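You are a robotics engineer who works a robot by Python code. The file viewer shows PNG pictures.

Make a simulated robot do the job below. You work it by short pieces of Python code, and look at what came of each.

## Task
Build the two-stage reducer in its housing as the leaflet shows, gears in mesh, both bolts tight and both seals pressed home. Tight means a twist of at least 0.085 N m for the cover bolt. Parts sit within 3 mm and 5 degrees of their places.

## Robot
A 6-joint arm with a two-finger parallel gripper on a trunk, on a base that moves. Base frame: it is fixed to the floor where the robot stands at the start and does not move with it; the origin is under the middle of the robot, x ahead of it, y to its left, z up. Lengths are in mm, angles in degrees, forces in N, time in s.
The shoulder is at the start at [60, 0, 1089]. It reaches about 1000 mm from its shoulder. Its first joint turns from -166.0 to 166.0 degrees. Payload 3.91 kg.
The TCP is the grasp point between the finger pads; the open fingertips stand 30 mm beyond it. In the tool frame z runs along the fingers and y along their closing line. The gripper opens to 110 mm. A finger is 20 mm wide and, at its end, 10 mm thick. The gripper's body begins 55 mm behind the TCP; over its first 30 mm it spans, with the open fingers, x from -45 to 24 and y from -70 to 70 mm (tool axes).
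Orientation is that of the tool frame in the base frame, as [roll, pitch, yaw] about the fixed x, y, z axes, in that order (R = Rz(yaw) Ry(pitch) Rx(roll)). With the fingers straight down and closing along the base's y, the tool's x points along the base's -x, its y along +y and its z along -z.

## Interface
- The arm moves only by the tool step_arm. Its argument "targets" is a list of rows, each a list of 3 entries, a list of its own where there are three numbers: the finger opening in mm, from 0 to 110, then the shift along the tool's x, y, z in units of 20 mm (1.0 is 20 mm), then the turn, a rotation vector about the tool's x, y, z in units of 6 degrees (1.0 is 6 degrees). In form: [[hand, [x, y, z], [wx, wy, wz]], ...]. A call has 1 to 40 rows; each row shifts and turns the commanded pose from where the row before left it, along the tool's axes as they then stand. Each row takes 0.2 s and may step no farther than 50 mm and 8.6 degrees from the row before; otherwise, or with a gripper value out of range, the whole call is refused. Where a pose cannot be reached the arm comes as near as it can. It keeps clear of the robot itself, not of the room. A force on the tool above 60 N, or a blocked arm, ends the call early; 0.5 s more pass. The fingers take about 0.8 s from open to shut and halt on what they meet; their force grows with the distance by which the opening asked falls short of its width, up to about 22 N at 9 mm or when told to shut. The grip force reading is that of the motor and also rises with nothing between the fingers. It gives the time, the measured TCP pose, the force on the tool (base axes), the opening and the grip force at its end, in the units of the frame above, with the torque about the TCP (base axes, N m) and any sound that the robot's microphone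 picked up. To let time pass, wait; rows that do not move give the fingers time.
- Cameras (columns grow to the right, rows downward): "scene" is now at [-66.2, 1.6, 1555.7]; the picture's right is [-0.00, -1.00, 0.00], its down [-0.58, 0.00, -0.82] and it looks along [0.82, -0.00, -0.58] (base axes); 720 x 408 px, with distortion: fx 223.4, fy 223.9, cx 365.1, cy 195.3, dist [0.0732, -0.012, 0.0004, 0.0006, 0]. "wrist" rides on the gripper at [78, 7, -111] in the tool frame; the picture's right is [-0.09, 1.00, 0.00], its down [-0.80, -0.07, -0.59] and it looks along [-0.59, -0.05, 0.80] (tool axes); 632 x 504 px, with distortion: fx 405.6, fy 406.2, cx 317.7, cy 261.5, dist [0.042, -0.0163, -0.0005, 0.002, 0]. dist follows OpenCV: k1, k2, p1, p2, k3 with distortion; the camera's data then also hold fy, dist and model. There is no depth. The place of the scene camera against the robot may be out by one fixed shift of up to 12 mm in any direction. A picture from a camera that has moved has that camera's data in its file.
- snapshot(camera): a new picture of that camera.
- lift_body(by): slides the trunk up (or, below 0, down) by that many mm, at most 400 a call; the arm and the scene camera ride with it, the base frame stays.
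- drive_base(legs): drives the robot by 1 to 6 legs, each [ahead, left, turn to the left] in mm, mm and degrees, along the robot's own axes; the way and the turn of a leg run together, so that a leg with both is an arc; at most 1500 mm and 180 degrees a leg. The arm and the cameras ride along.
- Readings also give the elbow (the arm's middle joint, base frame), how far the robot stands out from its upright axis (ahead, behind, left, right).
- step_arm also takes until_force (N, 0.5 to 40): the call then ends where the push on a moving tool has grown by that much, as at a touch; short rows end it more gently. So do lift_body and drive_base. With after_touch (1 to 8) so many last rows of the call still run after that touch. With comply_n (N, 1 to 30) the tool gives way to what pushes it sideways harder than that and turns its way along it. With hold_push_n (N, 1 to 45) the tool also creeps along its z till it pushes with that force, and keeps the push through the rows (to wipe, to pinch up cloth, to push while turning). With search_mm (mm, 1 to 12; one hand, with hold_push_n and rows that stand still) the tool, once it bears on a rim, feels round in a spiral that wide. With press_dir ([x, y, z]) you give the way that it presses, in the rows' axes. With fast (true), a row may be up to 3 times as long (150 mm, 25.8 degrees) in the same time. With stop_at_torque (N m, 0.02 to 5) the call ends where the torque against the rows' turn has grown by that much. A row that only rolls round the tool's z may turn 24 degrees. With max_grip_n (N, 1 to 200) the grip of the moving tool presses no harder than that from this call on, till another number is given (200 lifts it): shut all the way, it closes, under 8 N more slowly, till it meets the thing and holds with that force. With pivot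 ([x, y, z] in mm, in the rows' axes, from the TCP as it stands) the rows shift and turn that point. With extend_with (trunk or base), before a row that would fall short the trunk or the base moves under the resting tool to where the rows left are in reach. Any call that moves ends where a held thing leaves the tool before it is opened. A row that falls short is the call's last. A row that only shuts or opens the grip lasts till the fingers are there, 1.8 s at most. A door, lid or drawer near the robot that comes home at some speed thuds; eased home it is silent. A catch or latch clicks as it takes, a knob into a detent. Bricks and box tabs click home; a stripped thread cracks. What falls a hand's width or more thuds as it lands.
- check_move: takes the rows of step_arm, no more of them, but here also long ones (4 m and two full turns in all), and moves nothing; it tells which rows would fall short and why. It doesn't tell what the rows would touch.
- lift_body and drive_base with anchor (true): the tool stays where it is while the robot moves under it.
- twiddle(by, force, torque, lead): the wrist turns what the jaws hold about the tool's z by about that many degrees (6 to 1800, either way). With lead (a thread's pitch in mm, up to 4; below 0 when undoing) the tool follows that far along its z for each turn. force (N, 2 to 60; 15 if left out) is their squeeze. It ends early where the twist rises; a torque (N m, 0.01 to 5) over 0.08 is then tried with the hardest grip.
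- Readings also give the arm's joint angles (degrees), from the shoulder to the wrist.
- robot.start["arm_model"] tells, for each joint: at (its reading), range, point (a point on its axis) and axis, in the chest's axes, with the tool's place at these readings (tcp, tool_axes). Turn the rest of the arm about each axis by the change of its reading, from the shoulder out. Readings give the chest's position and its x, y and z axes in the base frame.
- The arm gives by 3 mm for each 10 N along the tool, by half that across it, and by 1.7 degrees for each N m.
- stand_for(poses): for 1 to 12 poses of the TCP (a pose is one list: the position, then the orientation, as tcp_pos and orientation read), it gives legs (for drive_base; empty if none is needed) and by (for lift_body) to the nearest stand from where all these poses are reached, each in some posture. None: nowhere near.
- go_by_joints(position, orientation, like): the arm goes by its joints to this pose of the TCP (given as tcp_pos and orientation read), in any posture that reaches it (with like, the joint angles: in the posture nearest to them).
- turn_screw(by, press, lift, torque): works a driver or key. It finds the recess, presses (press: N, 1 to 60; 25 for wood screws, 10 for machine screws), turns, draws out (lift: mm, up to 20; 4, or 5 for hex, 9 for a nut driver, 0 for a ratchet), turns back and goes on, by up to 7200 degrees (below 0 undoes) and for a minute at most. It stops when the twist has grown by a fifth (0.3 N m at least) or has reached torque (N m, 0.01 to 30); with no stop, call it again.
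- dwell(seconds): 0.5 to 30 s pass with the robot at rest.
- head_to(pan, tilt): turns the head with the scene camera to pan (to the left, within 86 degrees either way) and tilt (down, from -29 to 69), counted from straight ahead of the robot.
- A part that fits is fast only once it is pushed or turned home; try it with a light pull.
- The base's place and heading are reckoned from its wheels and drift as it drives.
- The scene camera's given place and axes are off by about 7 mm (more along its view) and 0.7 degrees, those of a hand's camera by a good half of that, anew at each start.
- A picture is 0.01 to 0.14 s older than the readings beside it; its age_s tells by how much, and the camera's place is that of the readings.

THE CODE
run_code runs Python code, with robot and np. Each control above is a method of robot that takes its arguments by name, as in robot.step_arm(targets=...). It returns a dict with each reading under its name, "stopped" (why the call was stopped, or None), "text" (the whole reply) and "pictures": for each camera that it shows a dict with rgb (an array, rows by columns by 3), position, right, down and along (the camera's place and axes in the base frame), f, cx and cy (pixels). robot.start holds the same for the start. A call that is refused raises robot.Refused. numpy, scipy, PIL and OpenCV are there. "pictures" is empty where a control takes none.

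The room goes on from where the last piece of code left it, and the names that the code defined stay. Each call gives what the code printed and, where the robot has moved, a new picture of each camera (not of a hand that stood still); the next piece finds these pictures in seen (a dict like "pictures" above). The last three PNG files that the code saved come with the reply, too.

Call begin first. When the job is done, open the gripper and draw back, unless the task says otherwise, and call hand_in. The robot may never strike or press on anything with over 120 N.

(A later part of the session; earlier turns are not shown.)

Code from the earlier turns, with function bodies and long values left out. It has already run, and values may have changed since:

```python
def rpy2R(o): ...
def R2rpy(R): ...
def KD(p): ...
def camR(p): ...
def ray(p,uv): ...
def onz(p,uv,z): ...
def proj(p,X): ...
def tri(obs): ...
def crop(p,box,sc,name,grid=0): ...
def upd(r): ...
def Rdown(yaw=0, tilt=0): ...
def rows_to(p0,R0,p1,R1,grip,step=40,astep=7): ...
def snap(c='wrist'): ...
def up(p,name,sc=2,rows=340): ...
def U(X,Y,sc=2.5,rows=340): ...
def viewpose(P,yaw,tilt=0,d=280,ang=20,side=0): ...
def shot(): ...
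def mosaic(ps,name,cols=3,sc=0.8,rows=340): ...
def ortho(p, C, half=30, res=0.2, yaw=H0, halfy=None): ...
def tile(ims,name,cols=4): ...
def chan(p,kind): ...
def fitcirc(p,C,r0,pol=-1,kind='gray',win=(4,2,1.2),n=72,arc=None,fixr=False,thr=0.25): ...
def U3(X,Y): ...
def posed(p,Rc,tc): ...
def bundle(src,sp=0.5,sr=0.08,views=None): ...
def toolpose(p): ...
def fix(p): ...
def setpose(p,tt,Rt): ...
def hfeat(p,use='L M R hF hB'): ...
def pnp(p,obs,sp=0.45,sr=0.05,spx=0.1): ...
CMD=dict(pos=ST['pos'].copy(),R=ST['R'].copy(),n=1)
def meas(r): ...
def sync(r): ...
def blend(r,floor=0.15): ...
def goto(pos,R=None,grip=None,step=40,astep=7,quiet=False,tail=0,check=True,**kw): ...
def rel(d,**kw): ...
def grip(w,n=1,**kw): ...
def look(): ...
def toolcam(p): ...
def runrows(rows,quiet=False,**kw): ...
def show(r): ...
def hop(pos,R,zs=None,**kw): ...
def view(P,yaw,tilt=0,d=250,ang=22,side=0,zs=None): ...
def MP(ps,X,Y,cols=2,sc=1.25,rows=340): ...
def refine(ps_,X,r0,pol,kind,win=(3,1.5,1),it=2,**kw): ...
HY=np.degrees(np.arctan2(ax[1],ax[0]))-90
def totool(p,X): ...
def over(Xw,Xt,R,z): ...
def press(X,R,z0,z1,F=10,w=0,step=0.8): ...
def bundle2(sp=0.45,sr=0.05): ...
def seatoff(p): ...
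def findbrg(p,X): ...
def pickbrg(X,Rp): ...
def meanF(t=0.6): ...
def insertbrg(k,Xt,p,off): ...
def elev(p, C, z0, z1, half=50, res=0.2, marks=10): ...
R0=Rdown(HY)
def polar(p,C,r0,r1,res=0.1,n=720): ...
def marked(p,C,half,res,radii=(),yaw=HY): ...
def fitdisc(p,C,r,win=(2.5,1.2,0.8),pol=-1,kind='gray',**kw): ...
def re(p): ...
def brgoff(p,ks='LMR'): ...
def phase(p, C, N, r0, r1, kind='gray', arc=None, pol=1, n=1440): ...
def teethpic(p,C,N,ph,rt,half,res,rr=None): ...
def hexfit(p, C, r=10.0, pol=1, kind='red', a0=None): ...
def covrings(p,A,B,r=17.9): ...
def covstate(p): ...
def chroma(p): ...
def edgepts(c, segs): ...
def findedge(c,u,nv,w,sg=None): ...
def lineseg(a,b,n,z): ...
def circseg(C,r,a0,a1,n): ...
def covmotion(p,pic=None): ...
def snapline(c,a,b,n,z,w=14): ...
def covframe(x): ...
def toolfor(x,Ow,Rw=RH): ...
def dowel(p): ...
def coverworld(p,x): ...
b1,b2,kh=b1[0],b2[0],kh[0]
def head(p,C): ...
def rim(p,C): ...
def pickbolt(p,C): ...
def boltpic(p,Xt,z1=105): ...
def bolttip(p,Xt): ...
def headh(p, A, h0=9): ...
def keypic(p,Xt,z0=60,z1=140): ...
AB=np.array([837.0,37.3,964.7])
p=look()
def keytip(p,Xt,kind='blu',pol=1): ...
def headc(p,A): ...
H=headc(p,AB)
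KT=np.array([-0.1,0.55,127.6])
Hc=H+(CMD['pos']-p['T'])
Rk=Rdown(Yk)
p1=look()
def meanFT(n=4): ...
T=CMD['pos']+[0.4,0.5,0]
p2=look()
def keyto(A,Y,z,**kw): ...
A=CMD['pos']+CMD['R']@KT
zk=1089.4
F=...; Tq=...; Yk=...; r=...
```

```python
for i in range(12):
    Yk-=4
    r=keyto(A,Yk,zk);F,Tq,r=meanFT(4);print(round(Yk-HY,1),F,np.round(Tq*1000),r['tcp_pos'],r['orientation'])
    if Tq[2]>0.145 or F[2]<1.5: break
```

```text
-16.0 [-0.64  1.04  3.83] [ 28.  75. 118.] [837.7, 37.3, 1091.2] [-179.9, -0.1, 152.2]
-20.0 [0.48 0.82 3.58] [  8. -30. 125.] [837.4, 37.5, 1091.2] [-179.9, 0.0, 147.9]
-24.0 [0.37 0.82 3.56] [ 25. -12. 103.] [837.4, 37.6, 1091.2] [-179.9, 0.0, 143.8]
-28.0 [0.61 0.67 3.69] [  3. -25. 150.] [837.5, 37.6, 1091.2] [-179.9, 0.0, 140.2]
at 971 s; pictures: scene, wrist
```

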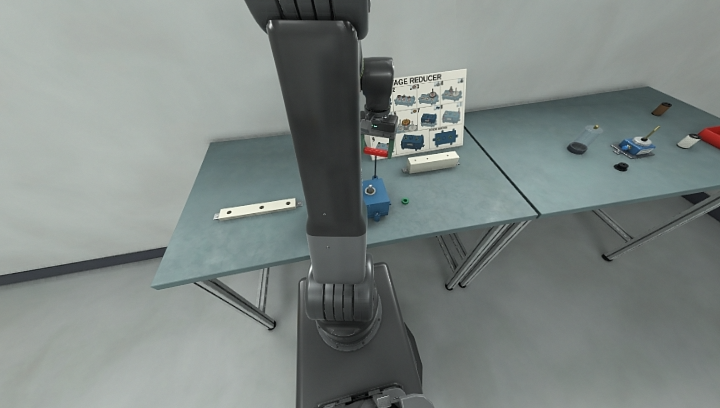

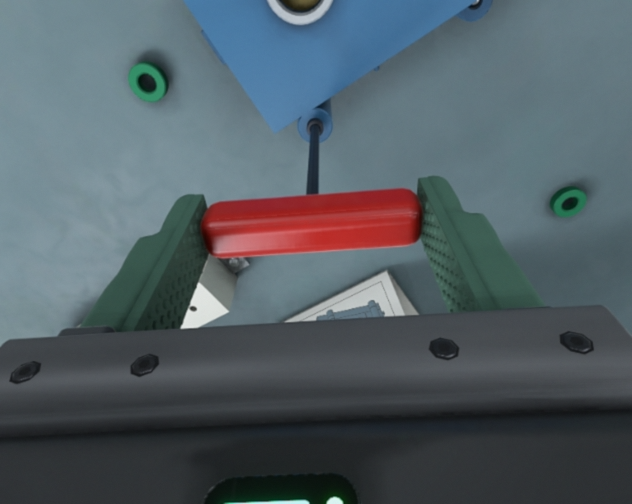

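```python
Yk-=4
r=keyto(A,Yk,zk);F,Tq,r=meanFT(10);print(round(Yk-HY,1),F,np.round(Tq*1000))
for i in range(4):
    Yk+=1.5
    r=keyto(A,Yk,zk);F,Tq,r=meanFT(3);print(round(Yk-HY,1),F,np.round(Tq*1000))
    if Tq[2]<0.025: break
r=rel([0,0,10],step=1.5,until_force=9)
F,Tq,r=meanFT(6);print('free',F,np.round(Tq*1000))
rel([0,0,20],step=10,quiet=True)
p=look();H=headc(p,AB);tile([keypic(p,KT,110,135)],'a.png',1)
```

```text
-32.0 [0.69 0.8  3.71] [ -8. -11. 164.]
-30.5 [0.55 0.63 3.64] [ 10. -37.  80.]
-29.0 [0.23 0.2  3.59] [ 33. -47.  13.]
t 983.5 pos [835.4, 37.0, 1093.1] ori [-180.0, -0.3, 138.9] F [0.1, 0.8, 0.7] T [0.01, -0.02, 0.0] w 79.0 gf 22.0 stop stopped in row 6: the force on the tool changed by as much as was asked; the commanded pose now lies on the row's line, as far along as the tool got
free [0.45 0.22 0.72] [ 17. -53.   7.]
  head [837.27  37.37 964.2 ] 0.83
at 988 s; pictures: scene, wrist, a.png
```

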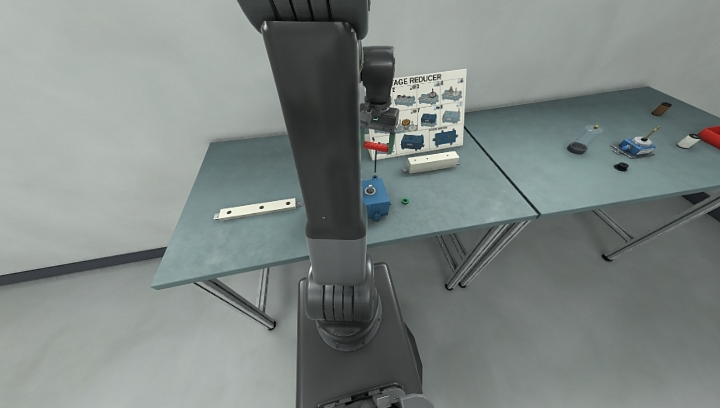

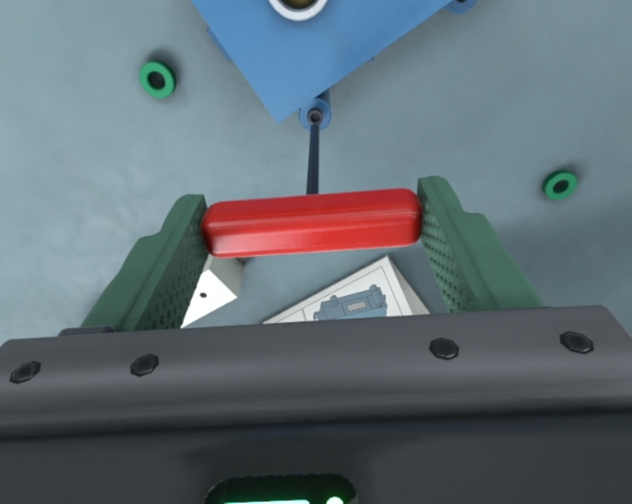

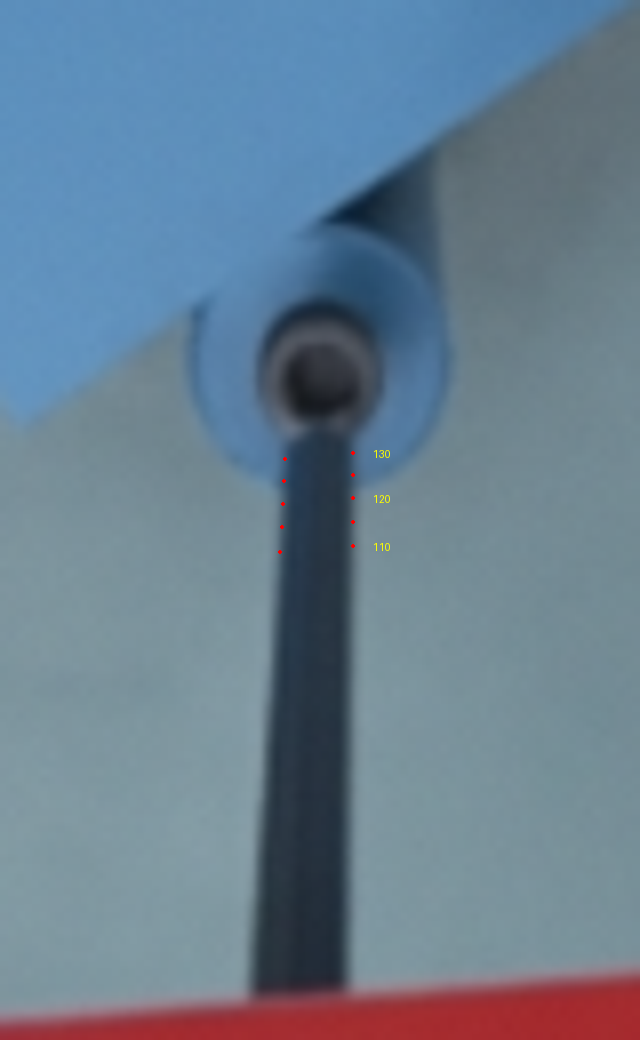

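```python
goto([*CMD['pos'][:2],1140],quiet=True)
AF=np.array([748.2,220.7,964.7])
Yk=HY+75;Rk=Rdown(Yk)
T=over(AF,KT,Rk,1140);goto(T,Rk,step=25,quiet=True)
goto([T[0],T[1],1116],Rk,step=10,quiet=True)
p=look();H=headc(p,AF)
Hc=H+(CMD['pos']-p['T']);Hc[2]=964.7;print(Hc)
T=over(Hc,KT,Rk,1098);goto(T,Rk,step=8,quiet=True)
p1=look()
r=goto([T[0],T[1],1086],step=0.7,until_force=3)
F,Tq,r=meanFT();print(F,Tq,CMD['pos'])
p2=look()
tile([keypic(p1,KT,110,135),keypic(p2,KT,110,135)],'a.png',2)
```

```text
head [748.22 220.81 964.2 ] 0.85
[748.35 220.86 964.7 ]
t 997.4 pos [747.6, 220.5, 1092.8] ori [-179.9, -0.2, -117.2] F [0.4, -0.2, 1.1] T [0.01, -0.03, 0.04] w 79.0 gf 22.1 stop stopped in row 8: the force on the tool changed by as much as was asked; the commanded pose now lies on the row's line, as far along as the tool got
[-0.03  0.    0.6 ] [ 0.01 -0.02  0.01] [ 748.76  220.59 1092.8 ]
at 1000 s; pictures: scene, wrist, a.png
```

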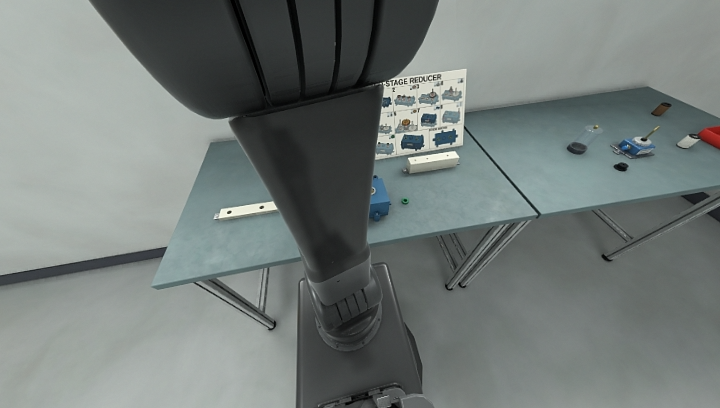

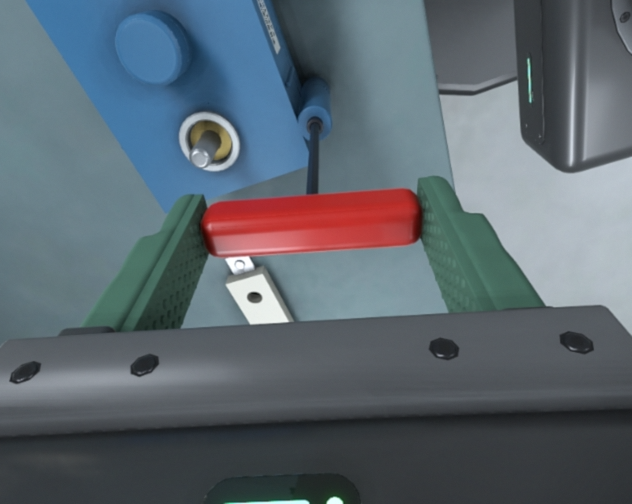

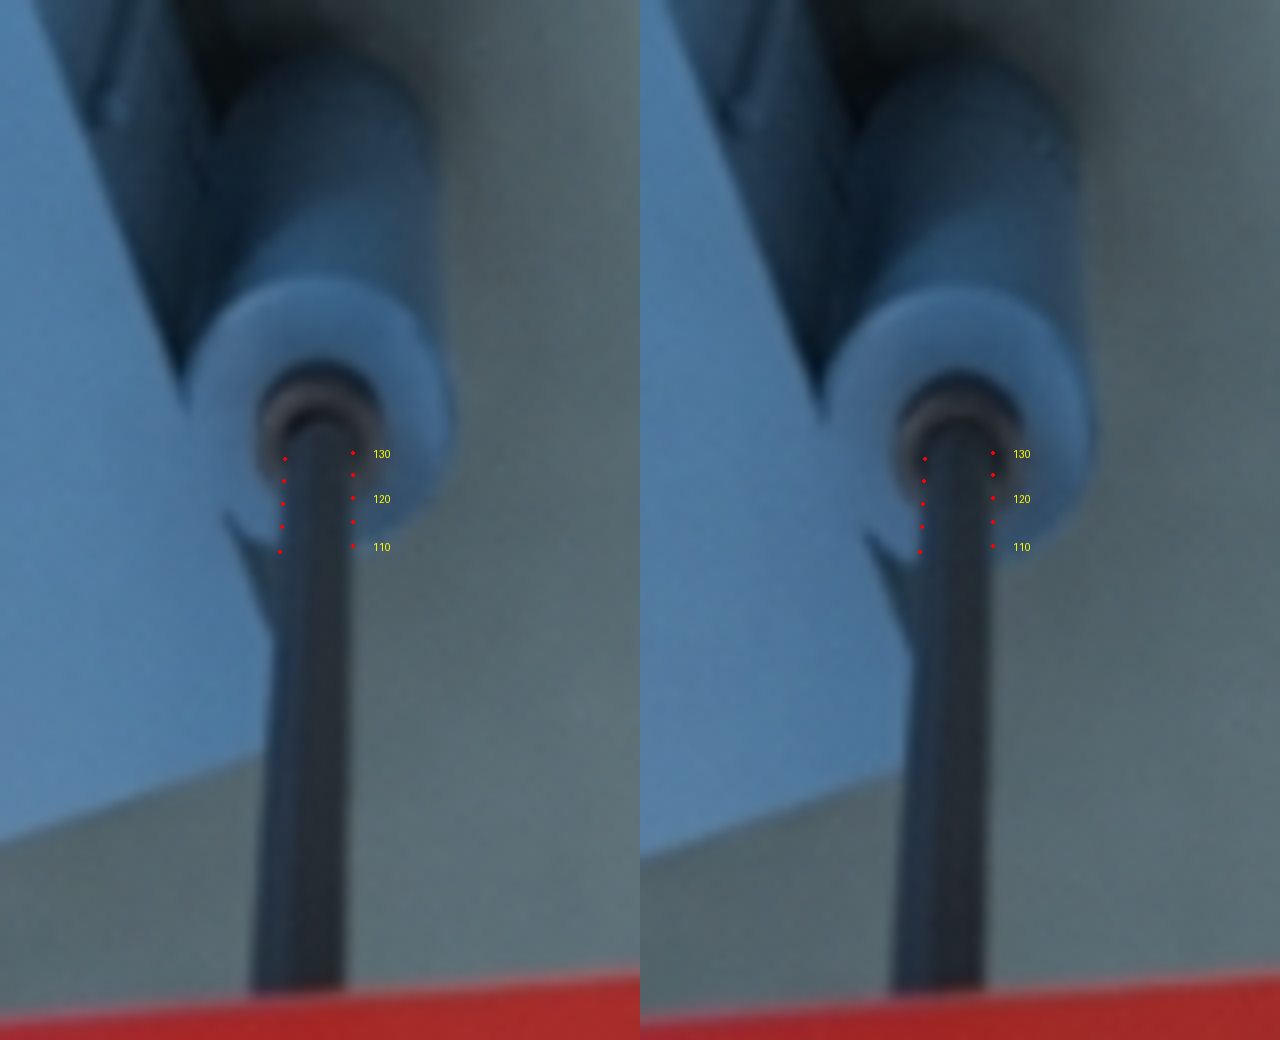

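```python
A=CMD['pos']+CMD['R']@KT;print(A)
zk=1091.4
r=keyto(A,Yk,zk);print(r['mean force'],r['torque'],r['tcp_pos'])
for i in range(18):
    Yk-=3
    r=keyto(A,Yk,zk);F,Tq,r=meanFT(2);print(round(Yk-HY,1),F,np.round(Tq*1000),r['tcp_pos'],r['orientation'])
    if Tq[2]>0.07 or F[2]<1.2: break
```

```text
[748.31 220.85 965.2 ]
[-0.22, 0.26, 3.71] [0.0, 0.01, -0.01] [747.6, 220.6, 1092.8]
72.0 [-0.42  0.34  3.1 ] [ 5. 30. 15.] [747.6, 220.6, 1092.8] [-179.7, -0.2, -120.0]
69.0 [-0.12  0.08  3.35] [-10.  25. -20.] [747.5, 220.5, 1092.7] [-179.8, -0.2, -123.5]
66.0 [ 0.04 -0.02  3.02] [ -5.  30. -30.] [747.5, 220.5, 1092.7] [-179.7, -0.2, -126.0]
63.0 [-0.17 -0.03  3.22] [ -5.  15. -10.] [747.5, 220.6, 1092.6] [-179.8, -0.3, -129.0]
60.0 [-0.1  -0.23  0.05] [-10. -10.   0.] [748.1, 221.7, 1091.5] [-179.7, 0.2, -132.1]
at 1011 s; pictures: scene, wrist
```

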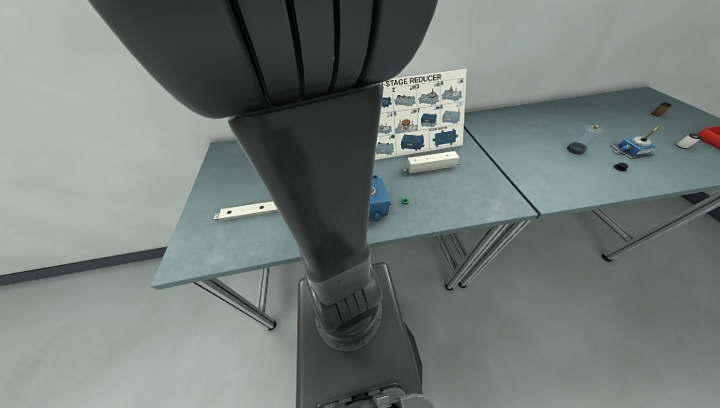

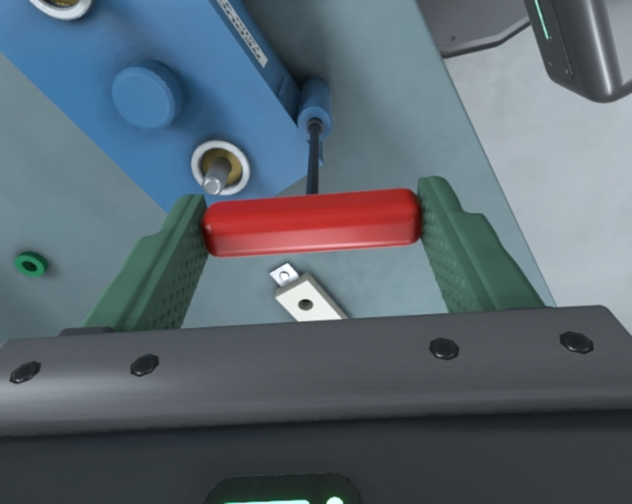

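```python
for zk in (1090.2,1089.2,1088.2,1087.2):
    r=keyto(A,Yk,zk);F,Tq,r=meanFT(2);print(zk,F,np.round(Tq*1000),r['tcp_pos'])
    if F[2]>2.5: break
st=1.5
for i in range(24):
    Yk-=st
    r=keyto(A,Yk,zk);F,Tq,r=meanFT(4);print(round(Yk-HY,1),F,np.round(Tq*1000),r['tcp_pos'],r['orientation'])
    if Tq[2]>0.15 or F[2]<1.0: break
    if i>=4: st=3
F,Tq,r=meanFT(10);print('held',F,np.round(Tq*1000))
```

```text
1090.2 [-0.37 -0.12  0.02] [-10.   0.  15.] [749.5, 221.1, 1091.1]
1089.2 [-0.3  -0.18 -0.24] [-15.  -5.  15.] [749.5, 221.1, 1091.1]
1088.2 [-0.14  0.2   2.88] [ 0. 25. 10.] [749.5, 221.1, 1090.9]
58.5 [-0.38 -0.09  5.95] [ 0. 70. -8.] [749.5, 221.2, 1090.9] [-179.8, 0.1, -133.9]
57.0 [-0.4  -0.12  5.88] [ 2. 38. 15.] [749.5, 221.3, 1090.9] [-179.9, -0.1, -135.2]
55.5 [-0.58 -0.05  5.67] [  0.  18. -12.] [749.5, 221.4, 1090.9] [-179.8, -0.1, -136.4]
54.0 [-0.24 -0.03  5.74] [-12.  62.  10.] [749.5, 221.4, 1090.9] [-179.8, 0.0, -138.2]
52.5 [-0.55  0.02  5.67] [-8. 58. -5.] [749.5, 221.5, 1090.9] [-179.7, 0.0, -139.7]
49.5 [-0.17 -0.09  2.94] [-5.  5. 28.] [749.7, 221.5, 1090.9] [-179.8, -0.1, -142.8]
46.5 [-0.81 -0.61  6.1 ] [-120.   90.   48.] [749.4, 221.1, 1090.9] [-179.8, 0.1, -145.8]
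43.5 [-0.17  0.14  3.2 ] [-5.  5. 38.] [749.4, 221.4, 1090.9] [-179.8, 0.0, -148.6]
40.5 [-0.61  0.06  6.08] [ 5. 23. 70.] [749.3, 221.5, 1090.9] [-179.7, 0.1, -151.5]
37.5 [-0.44  0.02  3.  ] [-22. -18.  82.] [749.5, 221.4, 1090.9] [-179.8, 0.0, -154.6]
34.5 [-1.55  0.34  6.61] [ 53.  90. 130.] [749.9, 221.2, 1090.9] [-179.9, -0.2, -157.6]
31.5 [-0.91  0.1   6.13] [ -2. -35. 103.] [749.6, 221.4, 1090.9] [-179.8, -0.1, -160.5]
28.5 [-0.76  0.12  6.06] [  2.   3. 112.] [749.5, 221.4, 1090.9] [-179.9, 0.0, -163.8]
25.5 [-1.62  0.48  6.29] [ 65. 105. 115.] [749.6, 221.4, 1090.9] [-179.7, -0.2, -166.6]
22.5 [-0.75  0.21  5.84] [ -2.   8. 150.] [749.4, 221.6, 1090.9] [-179.6, 0.0, -169.5]
19.5 [-1.41  0.85  6.25] [ 50.  90. 132.] [749.5, 221.4, 1090.9] [-179.7, 0.0, -172.4]
16.5 [-1.31  0.46  3.49] [ 40.  62. 155.] [749.7, 221.4, 1090.9] [-179.7, -0.2, -175.6]
held [-1.43  0.53  3.62] [ 23.  75. 136.]
at 1072 s; pictures: scene, wrist
```

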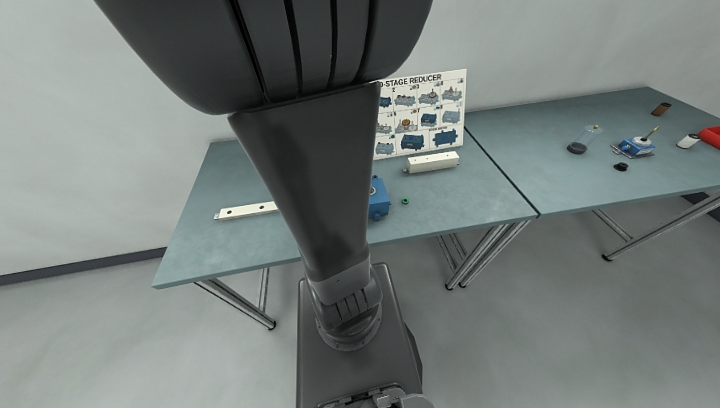

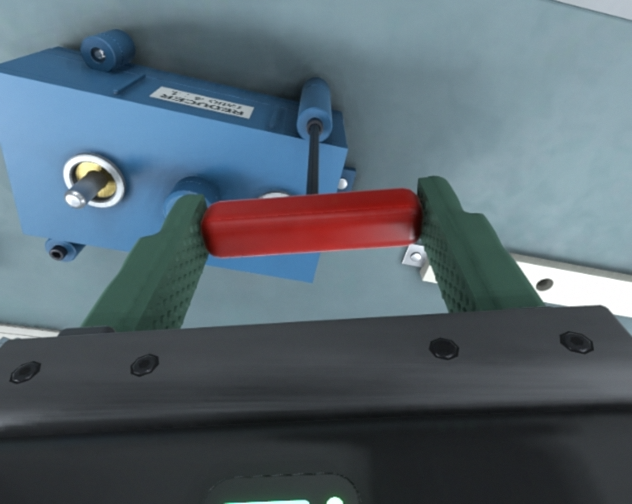

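```python
A=A+np.array([-0.4,0.15,0])
for i in range(5):
    Yk-=3
    r=keyto(A,Yk,zk);F,Tq,r=meanFT(8);print(round(Yk-HY,1),F,np.round(Tq*1000))
    if Tq[2]>0.158: break
YF=Yk
for dY in (2,4,5,3,1,0):
    r=keyto(A,YF+dY,zk);F,Tq,r=meanFT(6);print(dY,F,np.round(Tq*1000))
```

```text
13.5 [-0.52  0.28  5.94] [-38.  19. 164.]
2 [-0.28 -0.03  6.06] [-27.  47.  43.]
4 [-0.26  0.06  6.01] [ 5. 30. -7.]
5 [-0.2   0.02  6.03] [-10.  50.   5.]
3 [-0.48  0.02  3.4 ] [-7. 30. 27.]
1 [-0.12  0.31  3.5 ] [-18.  17.  83.]
0 [-0.32  0.27  3.39] [-35.  28. 103.]
at 1100 s; pictures: scene, wrist
```

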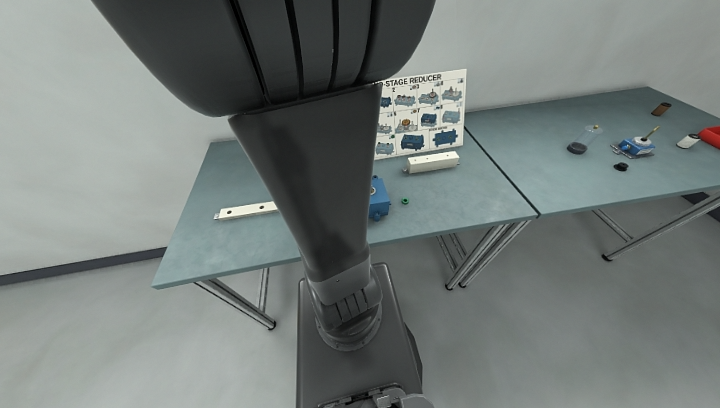

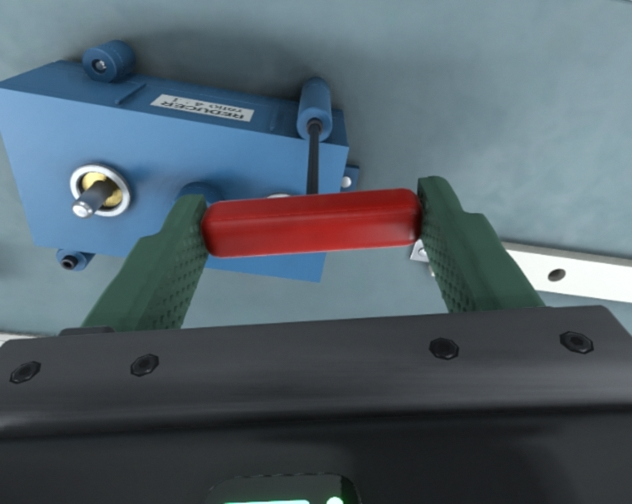

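```python
for dY in (-1.5,-2.5):
    r=keyto(A,YF+dY,zk);F,Tq,r=meanFT(8);print(dY,F,np.round(Tq*1000))
    if Tq[2]>0.15: break
Yk=YF+dY+4.5
r=keyto(A,Yk,zk);F,Tq,r=meanFT(4);print('unloaded',F,np.round(Tq*1000))
r=rel([0,0,12],step=1.5,until_force=16)
F,Tq,r=meanFT(2);print('free',F,np.round(Tq*1000))
goto([*CMD['pos'][:2],1116],step=8,quiet=True)
p=look();H=headc(p,AF);im1=keypic(p,KT,110,135)
# recheck the back bolt
goto([*CMD['pos'][:2],1140],quiet=True)
Yk=HY-28;Rk=Rdown(Yk)
T=over(AB,KT,Rk,1140);goto(T,Rk,step=25,quiet=True)
goto([T[0],T[1],1116],Rk,step=10,quiet=True)
p=look();H=headc(p,AB)
Hc=H+(CMD['pos']-p['T']);Hc[2]=964.7;print(Hc)
T=over(Hc,KT,Rk,1098);goto(T,Rk,step=8,quiet=True)
r=goto([T[0],T[1],1086],step=0.7,until_force=3)
F,Tq,r=meanFT();print(F,Tq,CMD['pos'])
p2=look();tile([im1,keypic(p2,KT,110,135)],'a.png',2)
```

```text
-1.5 [-0.16  0.22  3.39] [-21.  25.  99.]
-2.5 [-0.36  0.2   3.18] [-32.  15. 124.]
unloaded [-0.14  0.08  3.31] [-15.   2. -15.]
t 1114.2 pos [748.5, 220.8, 1101.4] ori [-179.8, 0.0, -177.0] F [-0.8, 0.6, 0.2] T [-0.02, -0.01, 0.0] w 79.0 gf 22.6 stop None
free [ 0.32  0.16 -0.41] [ 20.  -5. -15.]
  head [747.28 220.52 964.2 ] 0.96
  head [835.81  37.33 964.2 ] 1.0
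[835.62  37.33 964.7 ]
t 1125.1 pos [836.7, 37.3, 1094.2] ori [179.9, 0.0, 139.9] F [0.6, -0.8, 0.8] T [-0.08, -0.06, -0.05] w 79.0 gf 22.1 stop stopped in row 10: the force on the tool changed by as much as was asked; the commanded pose now lies on the row's line, as far along as the tool got
[ 0.21 -0.89  0.7 ] [-0.11 -0.06 -0.02] [ 835.25   37.08 1094.21]
at 1128 s; pictures: scene, wrist, a.png
```

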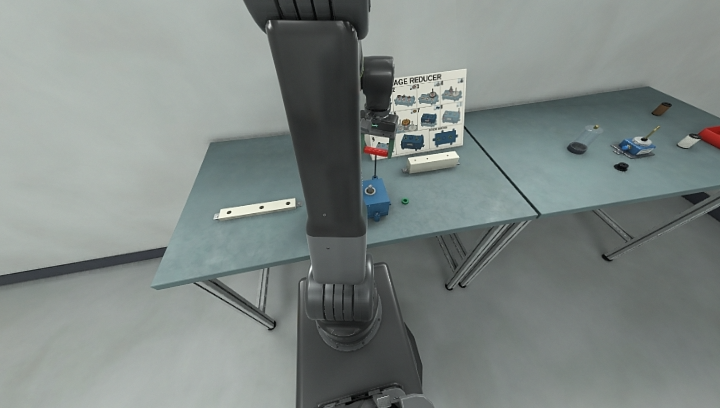

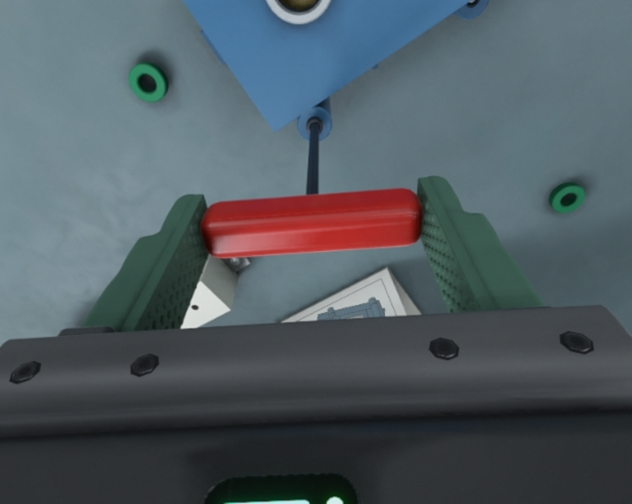

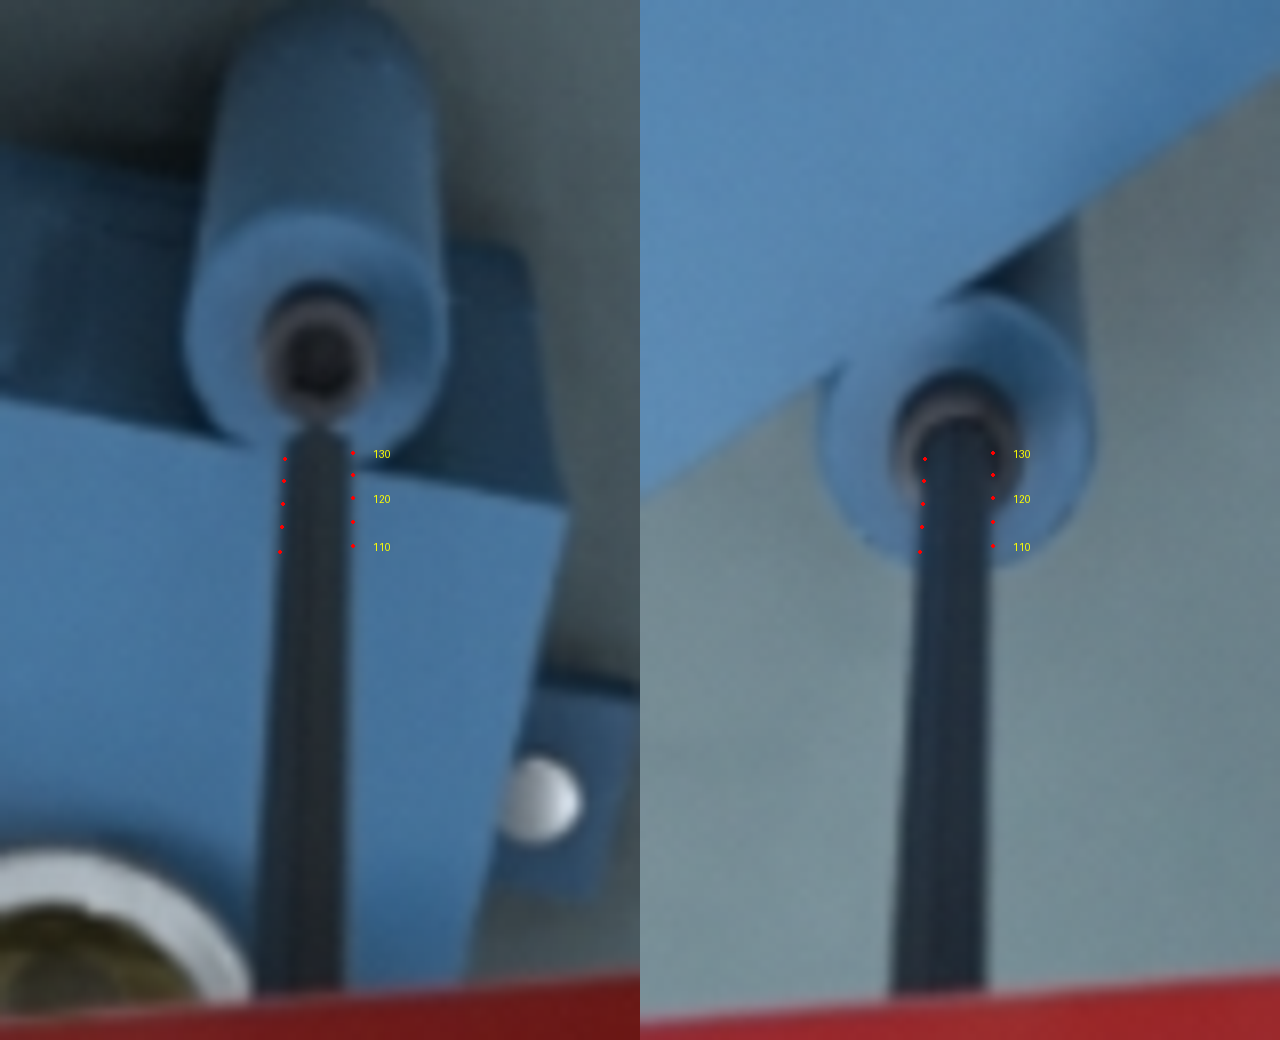

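```python
A=CMD['pos']+CMD['R']@KT+[0.2,-0.5,0];print(A)
zk=CMD['pos'][2]-1.6
r=keyto(A,Yk,zk);F,Tq,r=meanFT(2);print(F,np.round(Tq*1000),r['tcp_pos'])
for Y in (-30,-32,-34,-36,-30,-26,-23):
    if F[2]<1.2: break
    Yk=HY+Y
    r=keyto(A,Yk,zk);F,Tq,r=meanFT(2);print(round(Yk-HY,1),F,np.round(Tq*1000),r['tcp_pos'],r['orientation'])
    if abs(Tq[2])>0.08: break
if F[2]<1.2:
    for i in range(5):
        zk-=1
        r=keyto(A,Yk,zk);F,Tq,r=meanFT(2);print(zk,F,np.round(Tq*1000),r['tcp_pos'])
        if F[2]>2.5: break
```

```text
[835.9   37.01 966.61]
[ 0.64 -0.39  3.81] [-15. -95.  -5.] [836.5, 36.9, 1094.1]
-30.0 [ 1.14 -0.37  3.81] [ -20. -115.  -10.] [836.3, 37.3, 1094.1] [179.6, 0.2, 137.9]
-32.0 [1.49 0.14 3.83] [   5. -145.   -5.] [836.6, 37.4, 1094.2] [179.9, 0.2, 135.6]
-34.0 [ 0.71 -0.46  3.65] [ -60. -125.  -15.] [836.7, 37.2, 1094.2] [179.9, 0.0, 133.8]
-36.0 [ 1.3  -0.46  3.61] [ -15. -135.   15.] [836.4, 36.8, 1093.2] [179.8, -0.2, 131.9]
-30.0 [0.14 0.12 3.71] [ 10. -40.  15.] [836.1, 37.0, 1093.1] [179.6, 0.0, 137.7]
-26.0 [0.28 0.13 0.83] [  5. -55.   0.] [836.1, 37.0, 1092.0] [179.7, 0.1, 141.3]
1091.6137411114723 [0.5  0.19 1.29] [ -5. -90. -15.] [835.4, 36.9, 1090.2]
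1090.6137411114723 [0.51 0.73 3.89] [ 55. -50. -15.] [835.3, 36.9, 1090.2]
at 1146 s; pictures: scene, wrist
```

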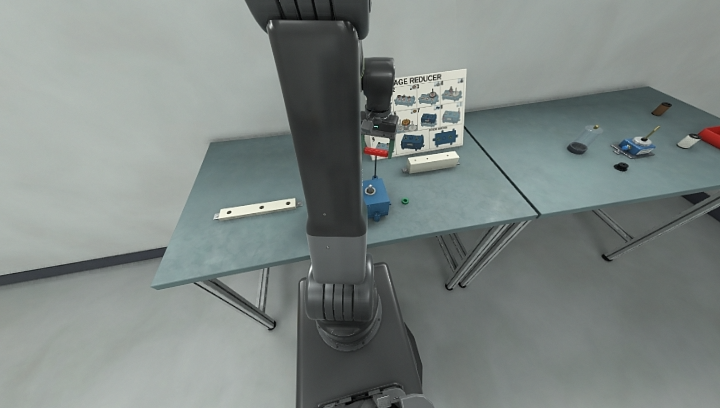

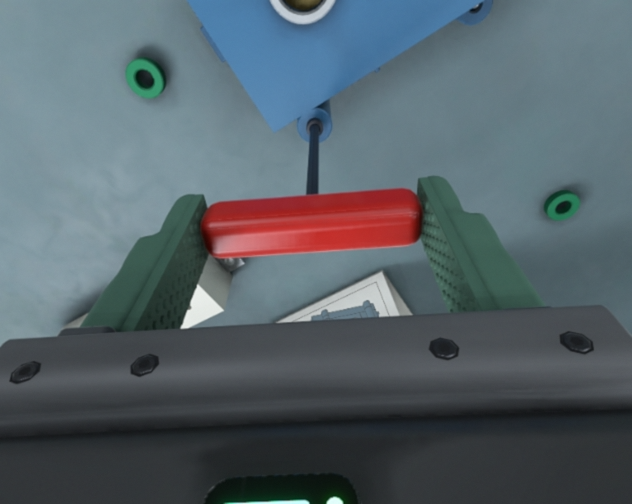

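```python
A=A+[0.3,0.3,0]
for i in range(10):
    Yk-=1.5
    r=keyto(A,Yk,zk);F,Tq,r=meanFT(6);print(round(Yk-HY,1),F,np.round(Tq*1000),r['orientation'])
    if Tq[2]>0.17 or F[2]<1.0: break
```

```text
-27.5 [ 1.64 -0.35  1.55] [ -28. -185.   15.] [179.8, -0.1, 140.1]
-29.0 [0.85 0.26 4.18] [ 13. -93.  37.] [179.8, 0.0, 139.0]
-30.5 [0.83 0.49 1.54] [-17. -53. 100.] [-179.9, -0.1, 137.1]
-32.0 [0.86 0.3  1.53] [  8. -47. 107.] [180.0, 0.2, 135.9]
-33.5 [0.91 0.79 3.94] [ -8. -37. 142.] [-180.0, 0.1, 134.6]
-35.0 [0.94 0.61 3.83] [ 27. -38. 140.] [180.0, 0.3, 132.8]
-36.5 [0.88 0.64 4.1 ] [-15. -17. 157.] [-180.0, 0.1, 131.4]
-38.0 [1.08 0.81 3.93] [-17. -15. 190.] [-180.0, 0.0, 130.2]
at 1177 s; pictures: scene, wrist
```

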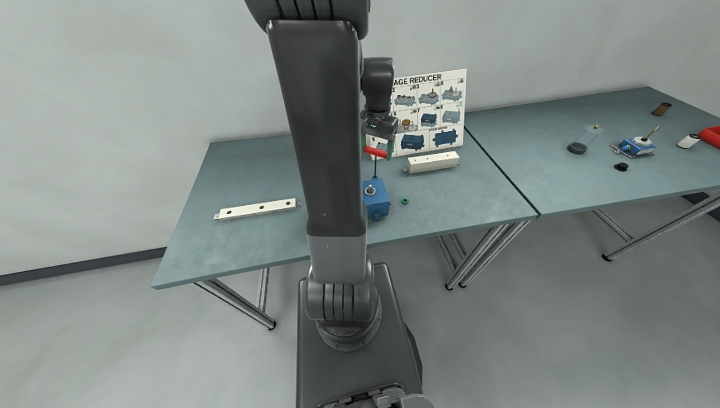

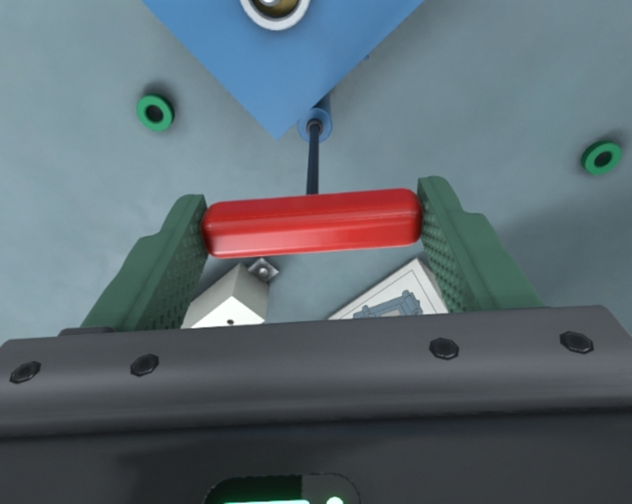

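```python
for i in range(4):
    Yk+=2.5
    r=keyto(A,Yk,zk);F,Tq,r=meanFT(3);print(round(Yk-HY,1),F,np.round(Tq*1000))
    if Tq[2]<0.02: break
r=rel([0,0,12],step=1.5,until_force=16)
goto([*CMD['pos'][:2],1140],step=10,quiet=True)
Yk=HY+19;Rk=Rdown(Yk)
T=over(AF,KT,Rk,1140);goto(T,Rk,step=25,quiet=True)
goto([T[0],T[1],1116],Rk,step=10,quiet=True)
p=look();H=headc(p,AF);im1=keypic(p,KT,110,135)
Hc=H+(CMD['pos']-p['T']);Hc[2]=964.7;print(Hc)
T=over(Hc,KT,Rk,1098);goto(T,Rk,step=8,quiet=True)
r=goto([T[0],T[1],1086],step=0.7,until_force=3)
F,Tq,r=meanFT();print(F,Tq,CMD['pos'])
p2=look();tile([im1,keypic(p2,KT,110,135)],'a.png',2)
```

```text
-35.5 [0.52 0.28 1.47] [ 13. -57.  43.]
-33.0 [1.11 0.03 3.68] [  -7. -143.   23.]
-30.5 [0.35 0.14 1.29] [ 17. -60.  -3.]
t 1185.7 pos [837.3, 36.3, 1100.3] ori [179.7, 0.0, 137.1] F [-0.8, 0.0, -0.4] T [-0.02, 0.0, -0.05] w 79.0 gf 22.3 stop None
  head [747.59 221.02 964.2 ] 0.96
[747.56 220.85 964.7 ]
t 1195.2 pos [748.9, 220.9, 1090.2] ori [-179.9, -0.1, -173.5] F [1.3, -0.3, 0.7] T [0.0, -0.03, -0.02] w 79.0 gf 22.3 stop stopped in row 13: the force on the tool changed by as much as was asked; the commanded pose now lies on the row's line, as far along as the tool got
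[-0.07  0.38  0.26] [ 0.01 -0.02  0.  ] [ 747.55  220.33 1090.21]
at 1198 s; pictures: scene, wrist, a.png
```

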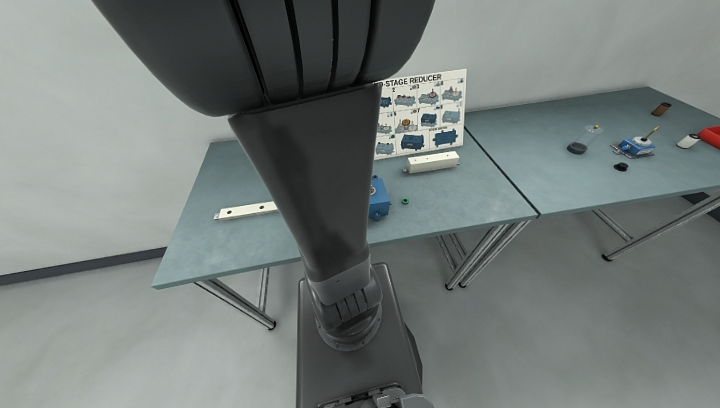

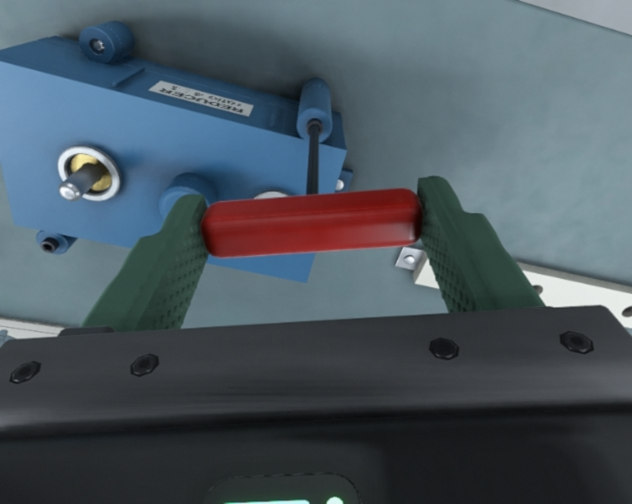

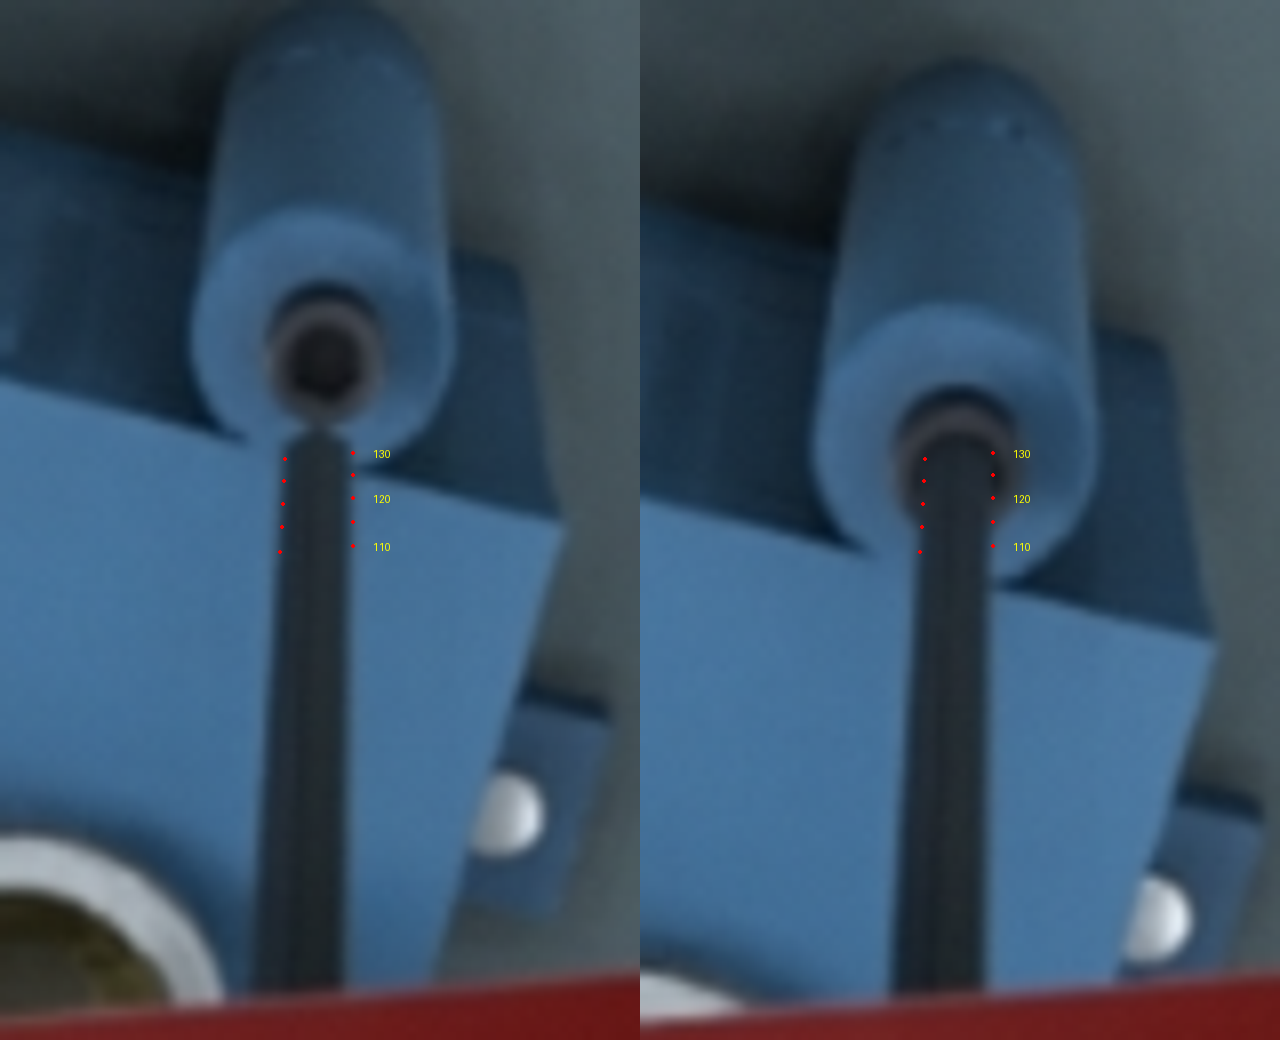

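```python
A=CMD['pos']+CMD['R']@KT;zk=CMD['pos'][2]-1.3
for i in range(16):
    Yk-=1.5
    r=keyto(A,Yk,zk);F,Tq,r=meanFT(6 if i>2 else 2);print(round(Yk-HY,1),F,np.round(Tq*1000),r['orientation'])
    if Tq[2]>0.175: break
for i in range(4):
    Yk+=2.5
    r=keyto(A,Yk,zk);F,Tq,r=meanFT(3);print(round(Yk-HY,1),F,np.round(Tq*1000))
    if Tq[2]<0.02: break
r=rel([0,0,12],step=1.5,until_force=16)
goto([*CMD['pos'][:2],1140],step=10,quiet=True)
```

```text
17.5 [0.23 0.38 3.07] [20. 25.  5.] [179.9, 0.1, -174.7]
16.0 [-0.27 -0.11  2.99] [-10.  25.  40.] [179.9, 0.0, -176.2]
14.5 [-0.18  0.08  3.23] [-10.  40.  20.] [179.8, 0.1, -177.9]
13.0 [0.01 0.2  2.94] [-17.  35.  73.] [180.0, 0.1, -179.5]
11.5 [-0.17  0.24  3.  ] [-35.  23. 122.] [-180.0, 0.0, 179.4]
10.0 [0.32 1.38 3.07] [110.  -8. 160.] [179.9, 0.1, 177.9]
8.5 [0.03 0.53 3.27] [-50.  37. 162.] [-180.0, 0.2, 176.5]
7.0 [0.07 1.66 3.18] [ 87. -35. 160.] [179.9, 0.1, 174.6]
5.5 [0.14 0.6  3.13] [-40.  52. 163.] [180.0, 0.2, 173.4]
4.0 [-0.2   0.34  3.13] [-28.  22. 158.] [-179.9, 0.1, 171.9]
2.5 [0.76 1.47 3.13] [ 97.   8. 167.] [-180.0, 0.2, 170.7]
1.0 [0.07 0.65 3.02] [-10.  65. 145.] [179.9, 0.1, 168.9]
-0.5 [0.17 0.27 3.03] [-22.  38. 138.] [-180.0, 0.0, 167.5]
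-2.0 [0.06 1.07 3.07] [ 47.  -2. 147.] [-179.9, 0.1, 165.7]
-3.5 [0.62 1.34 3.03] [102.   3. 155.] [179.8, 0.1, 164.7]
-5.0 [0.71 0.92 3.18] [100.   5. 157.] [-179.8, 0.1, 162.9]
-2.5 [ 0.77 -0.33  2.92] [-57. -93.  43.]
0.0 [ 0.08 -0.01  3.6 ] [ 10. -17.  40.]
2.5 [0.44 1.09 2.95] [143. -53.   0.]
t 1262.3 pos [747.3, 220.4, 1101.1] ori [179.9, -0.1, 170.1] F [0.6, 0.3, -0.5] T [0.01, 0.0, -0.02] w 79.0 gf 21.8 stop None
at 1264 s; pictures: scene, wrist
```

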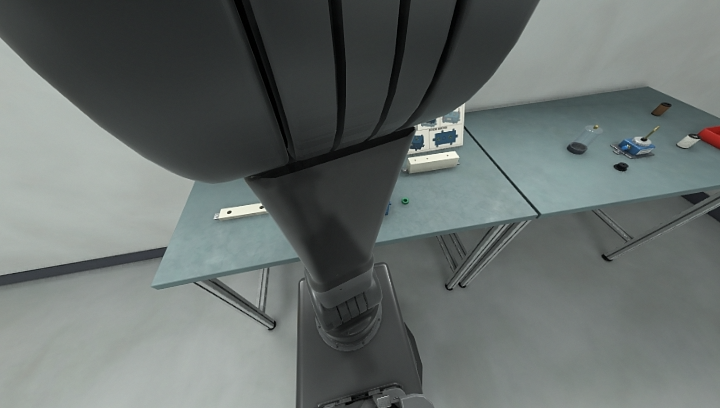

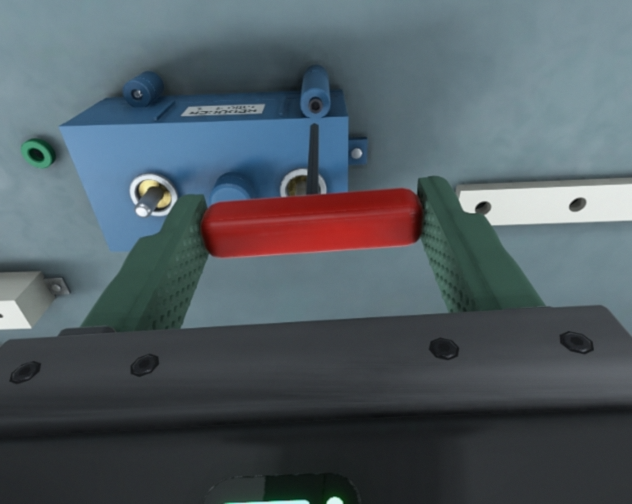

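```python
KH=np.array([kh[0],kh[1],929.8])
T=over(KH,KT,R0,1140);goto(T,R0,step=25,quiet=True)
goto([T[0],T[1],1088],R0,step=10,quiet=True)
p=look();m=fitcirc(p,KH,3.5,1,'gray',win=(2.2,1.2,0.8));print(m)
tip=keytip(p,KT,'gray',1)
d=m['C']-(p['T']+p['Rt']@KT);print(d)
tile([keypic(p,KT,110,135)],'a.png',1)
```

```text
{'C': array([ 853.42, -293.78,  929.8 ]), 'r': np.float64(3.370801389740387), 'uv': array([315.38, 114.24]), 'inl': np.float64(1.0), 'rms': np.float64(0.03431870524822432)}
  key tip [  0.02   0.37 127.6 ] 1.0
[  0.91   0.05 -30.06]
at 1271 s; pictures: scene, wrist, a.png
```

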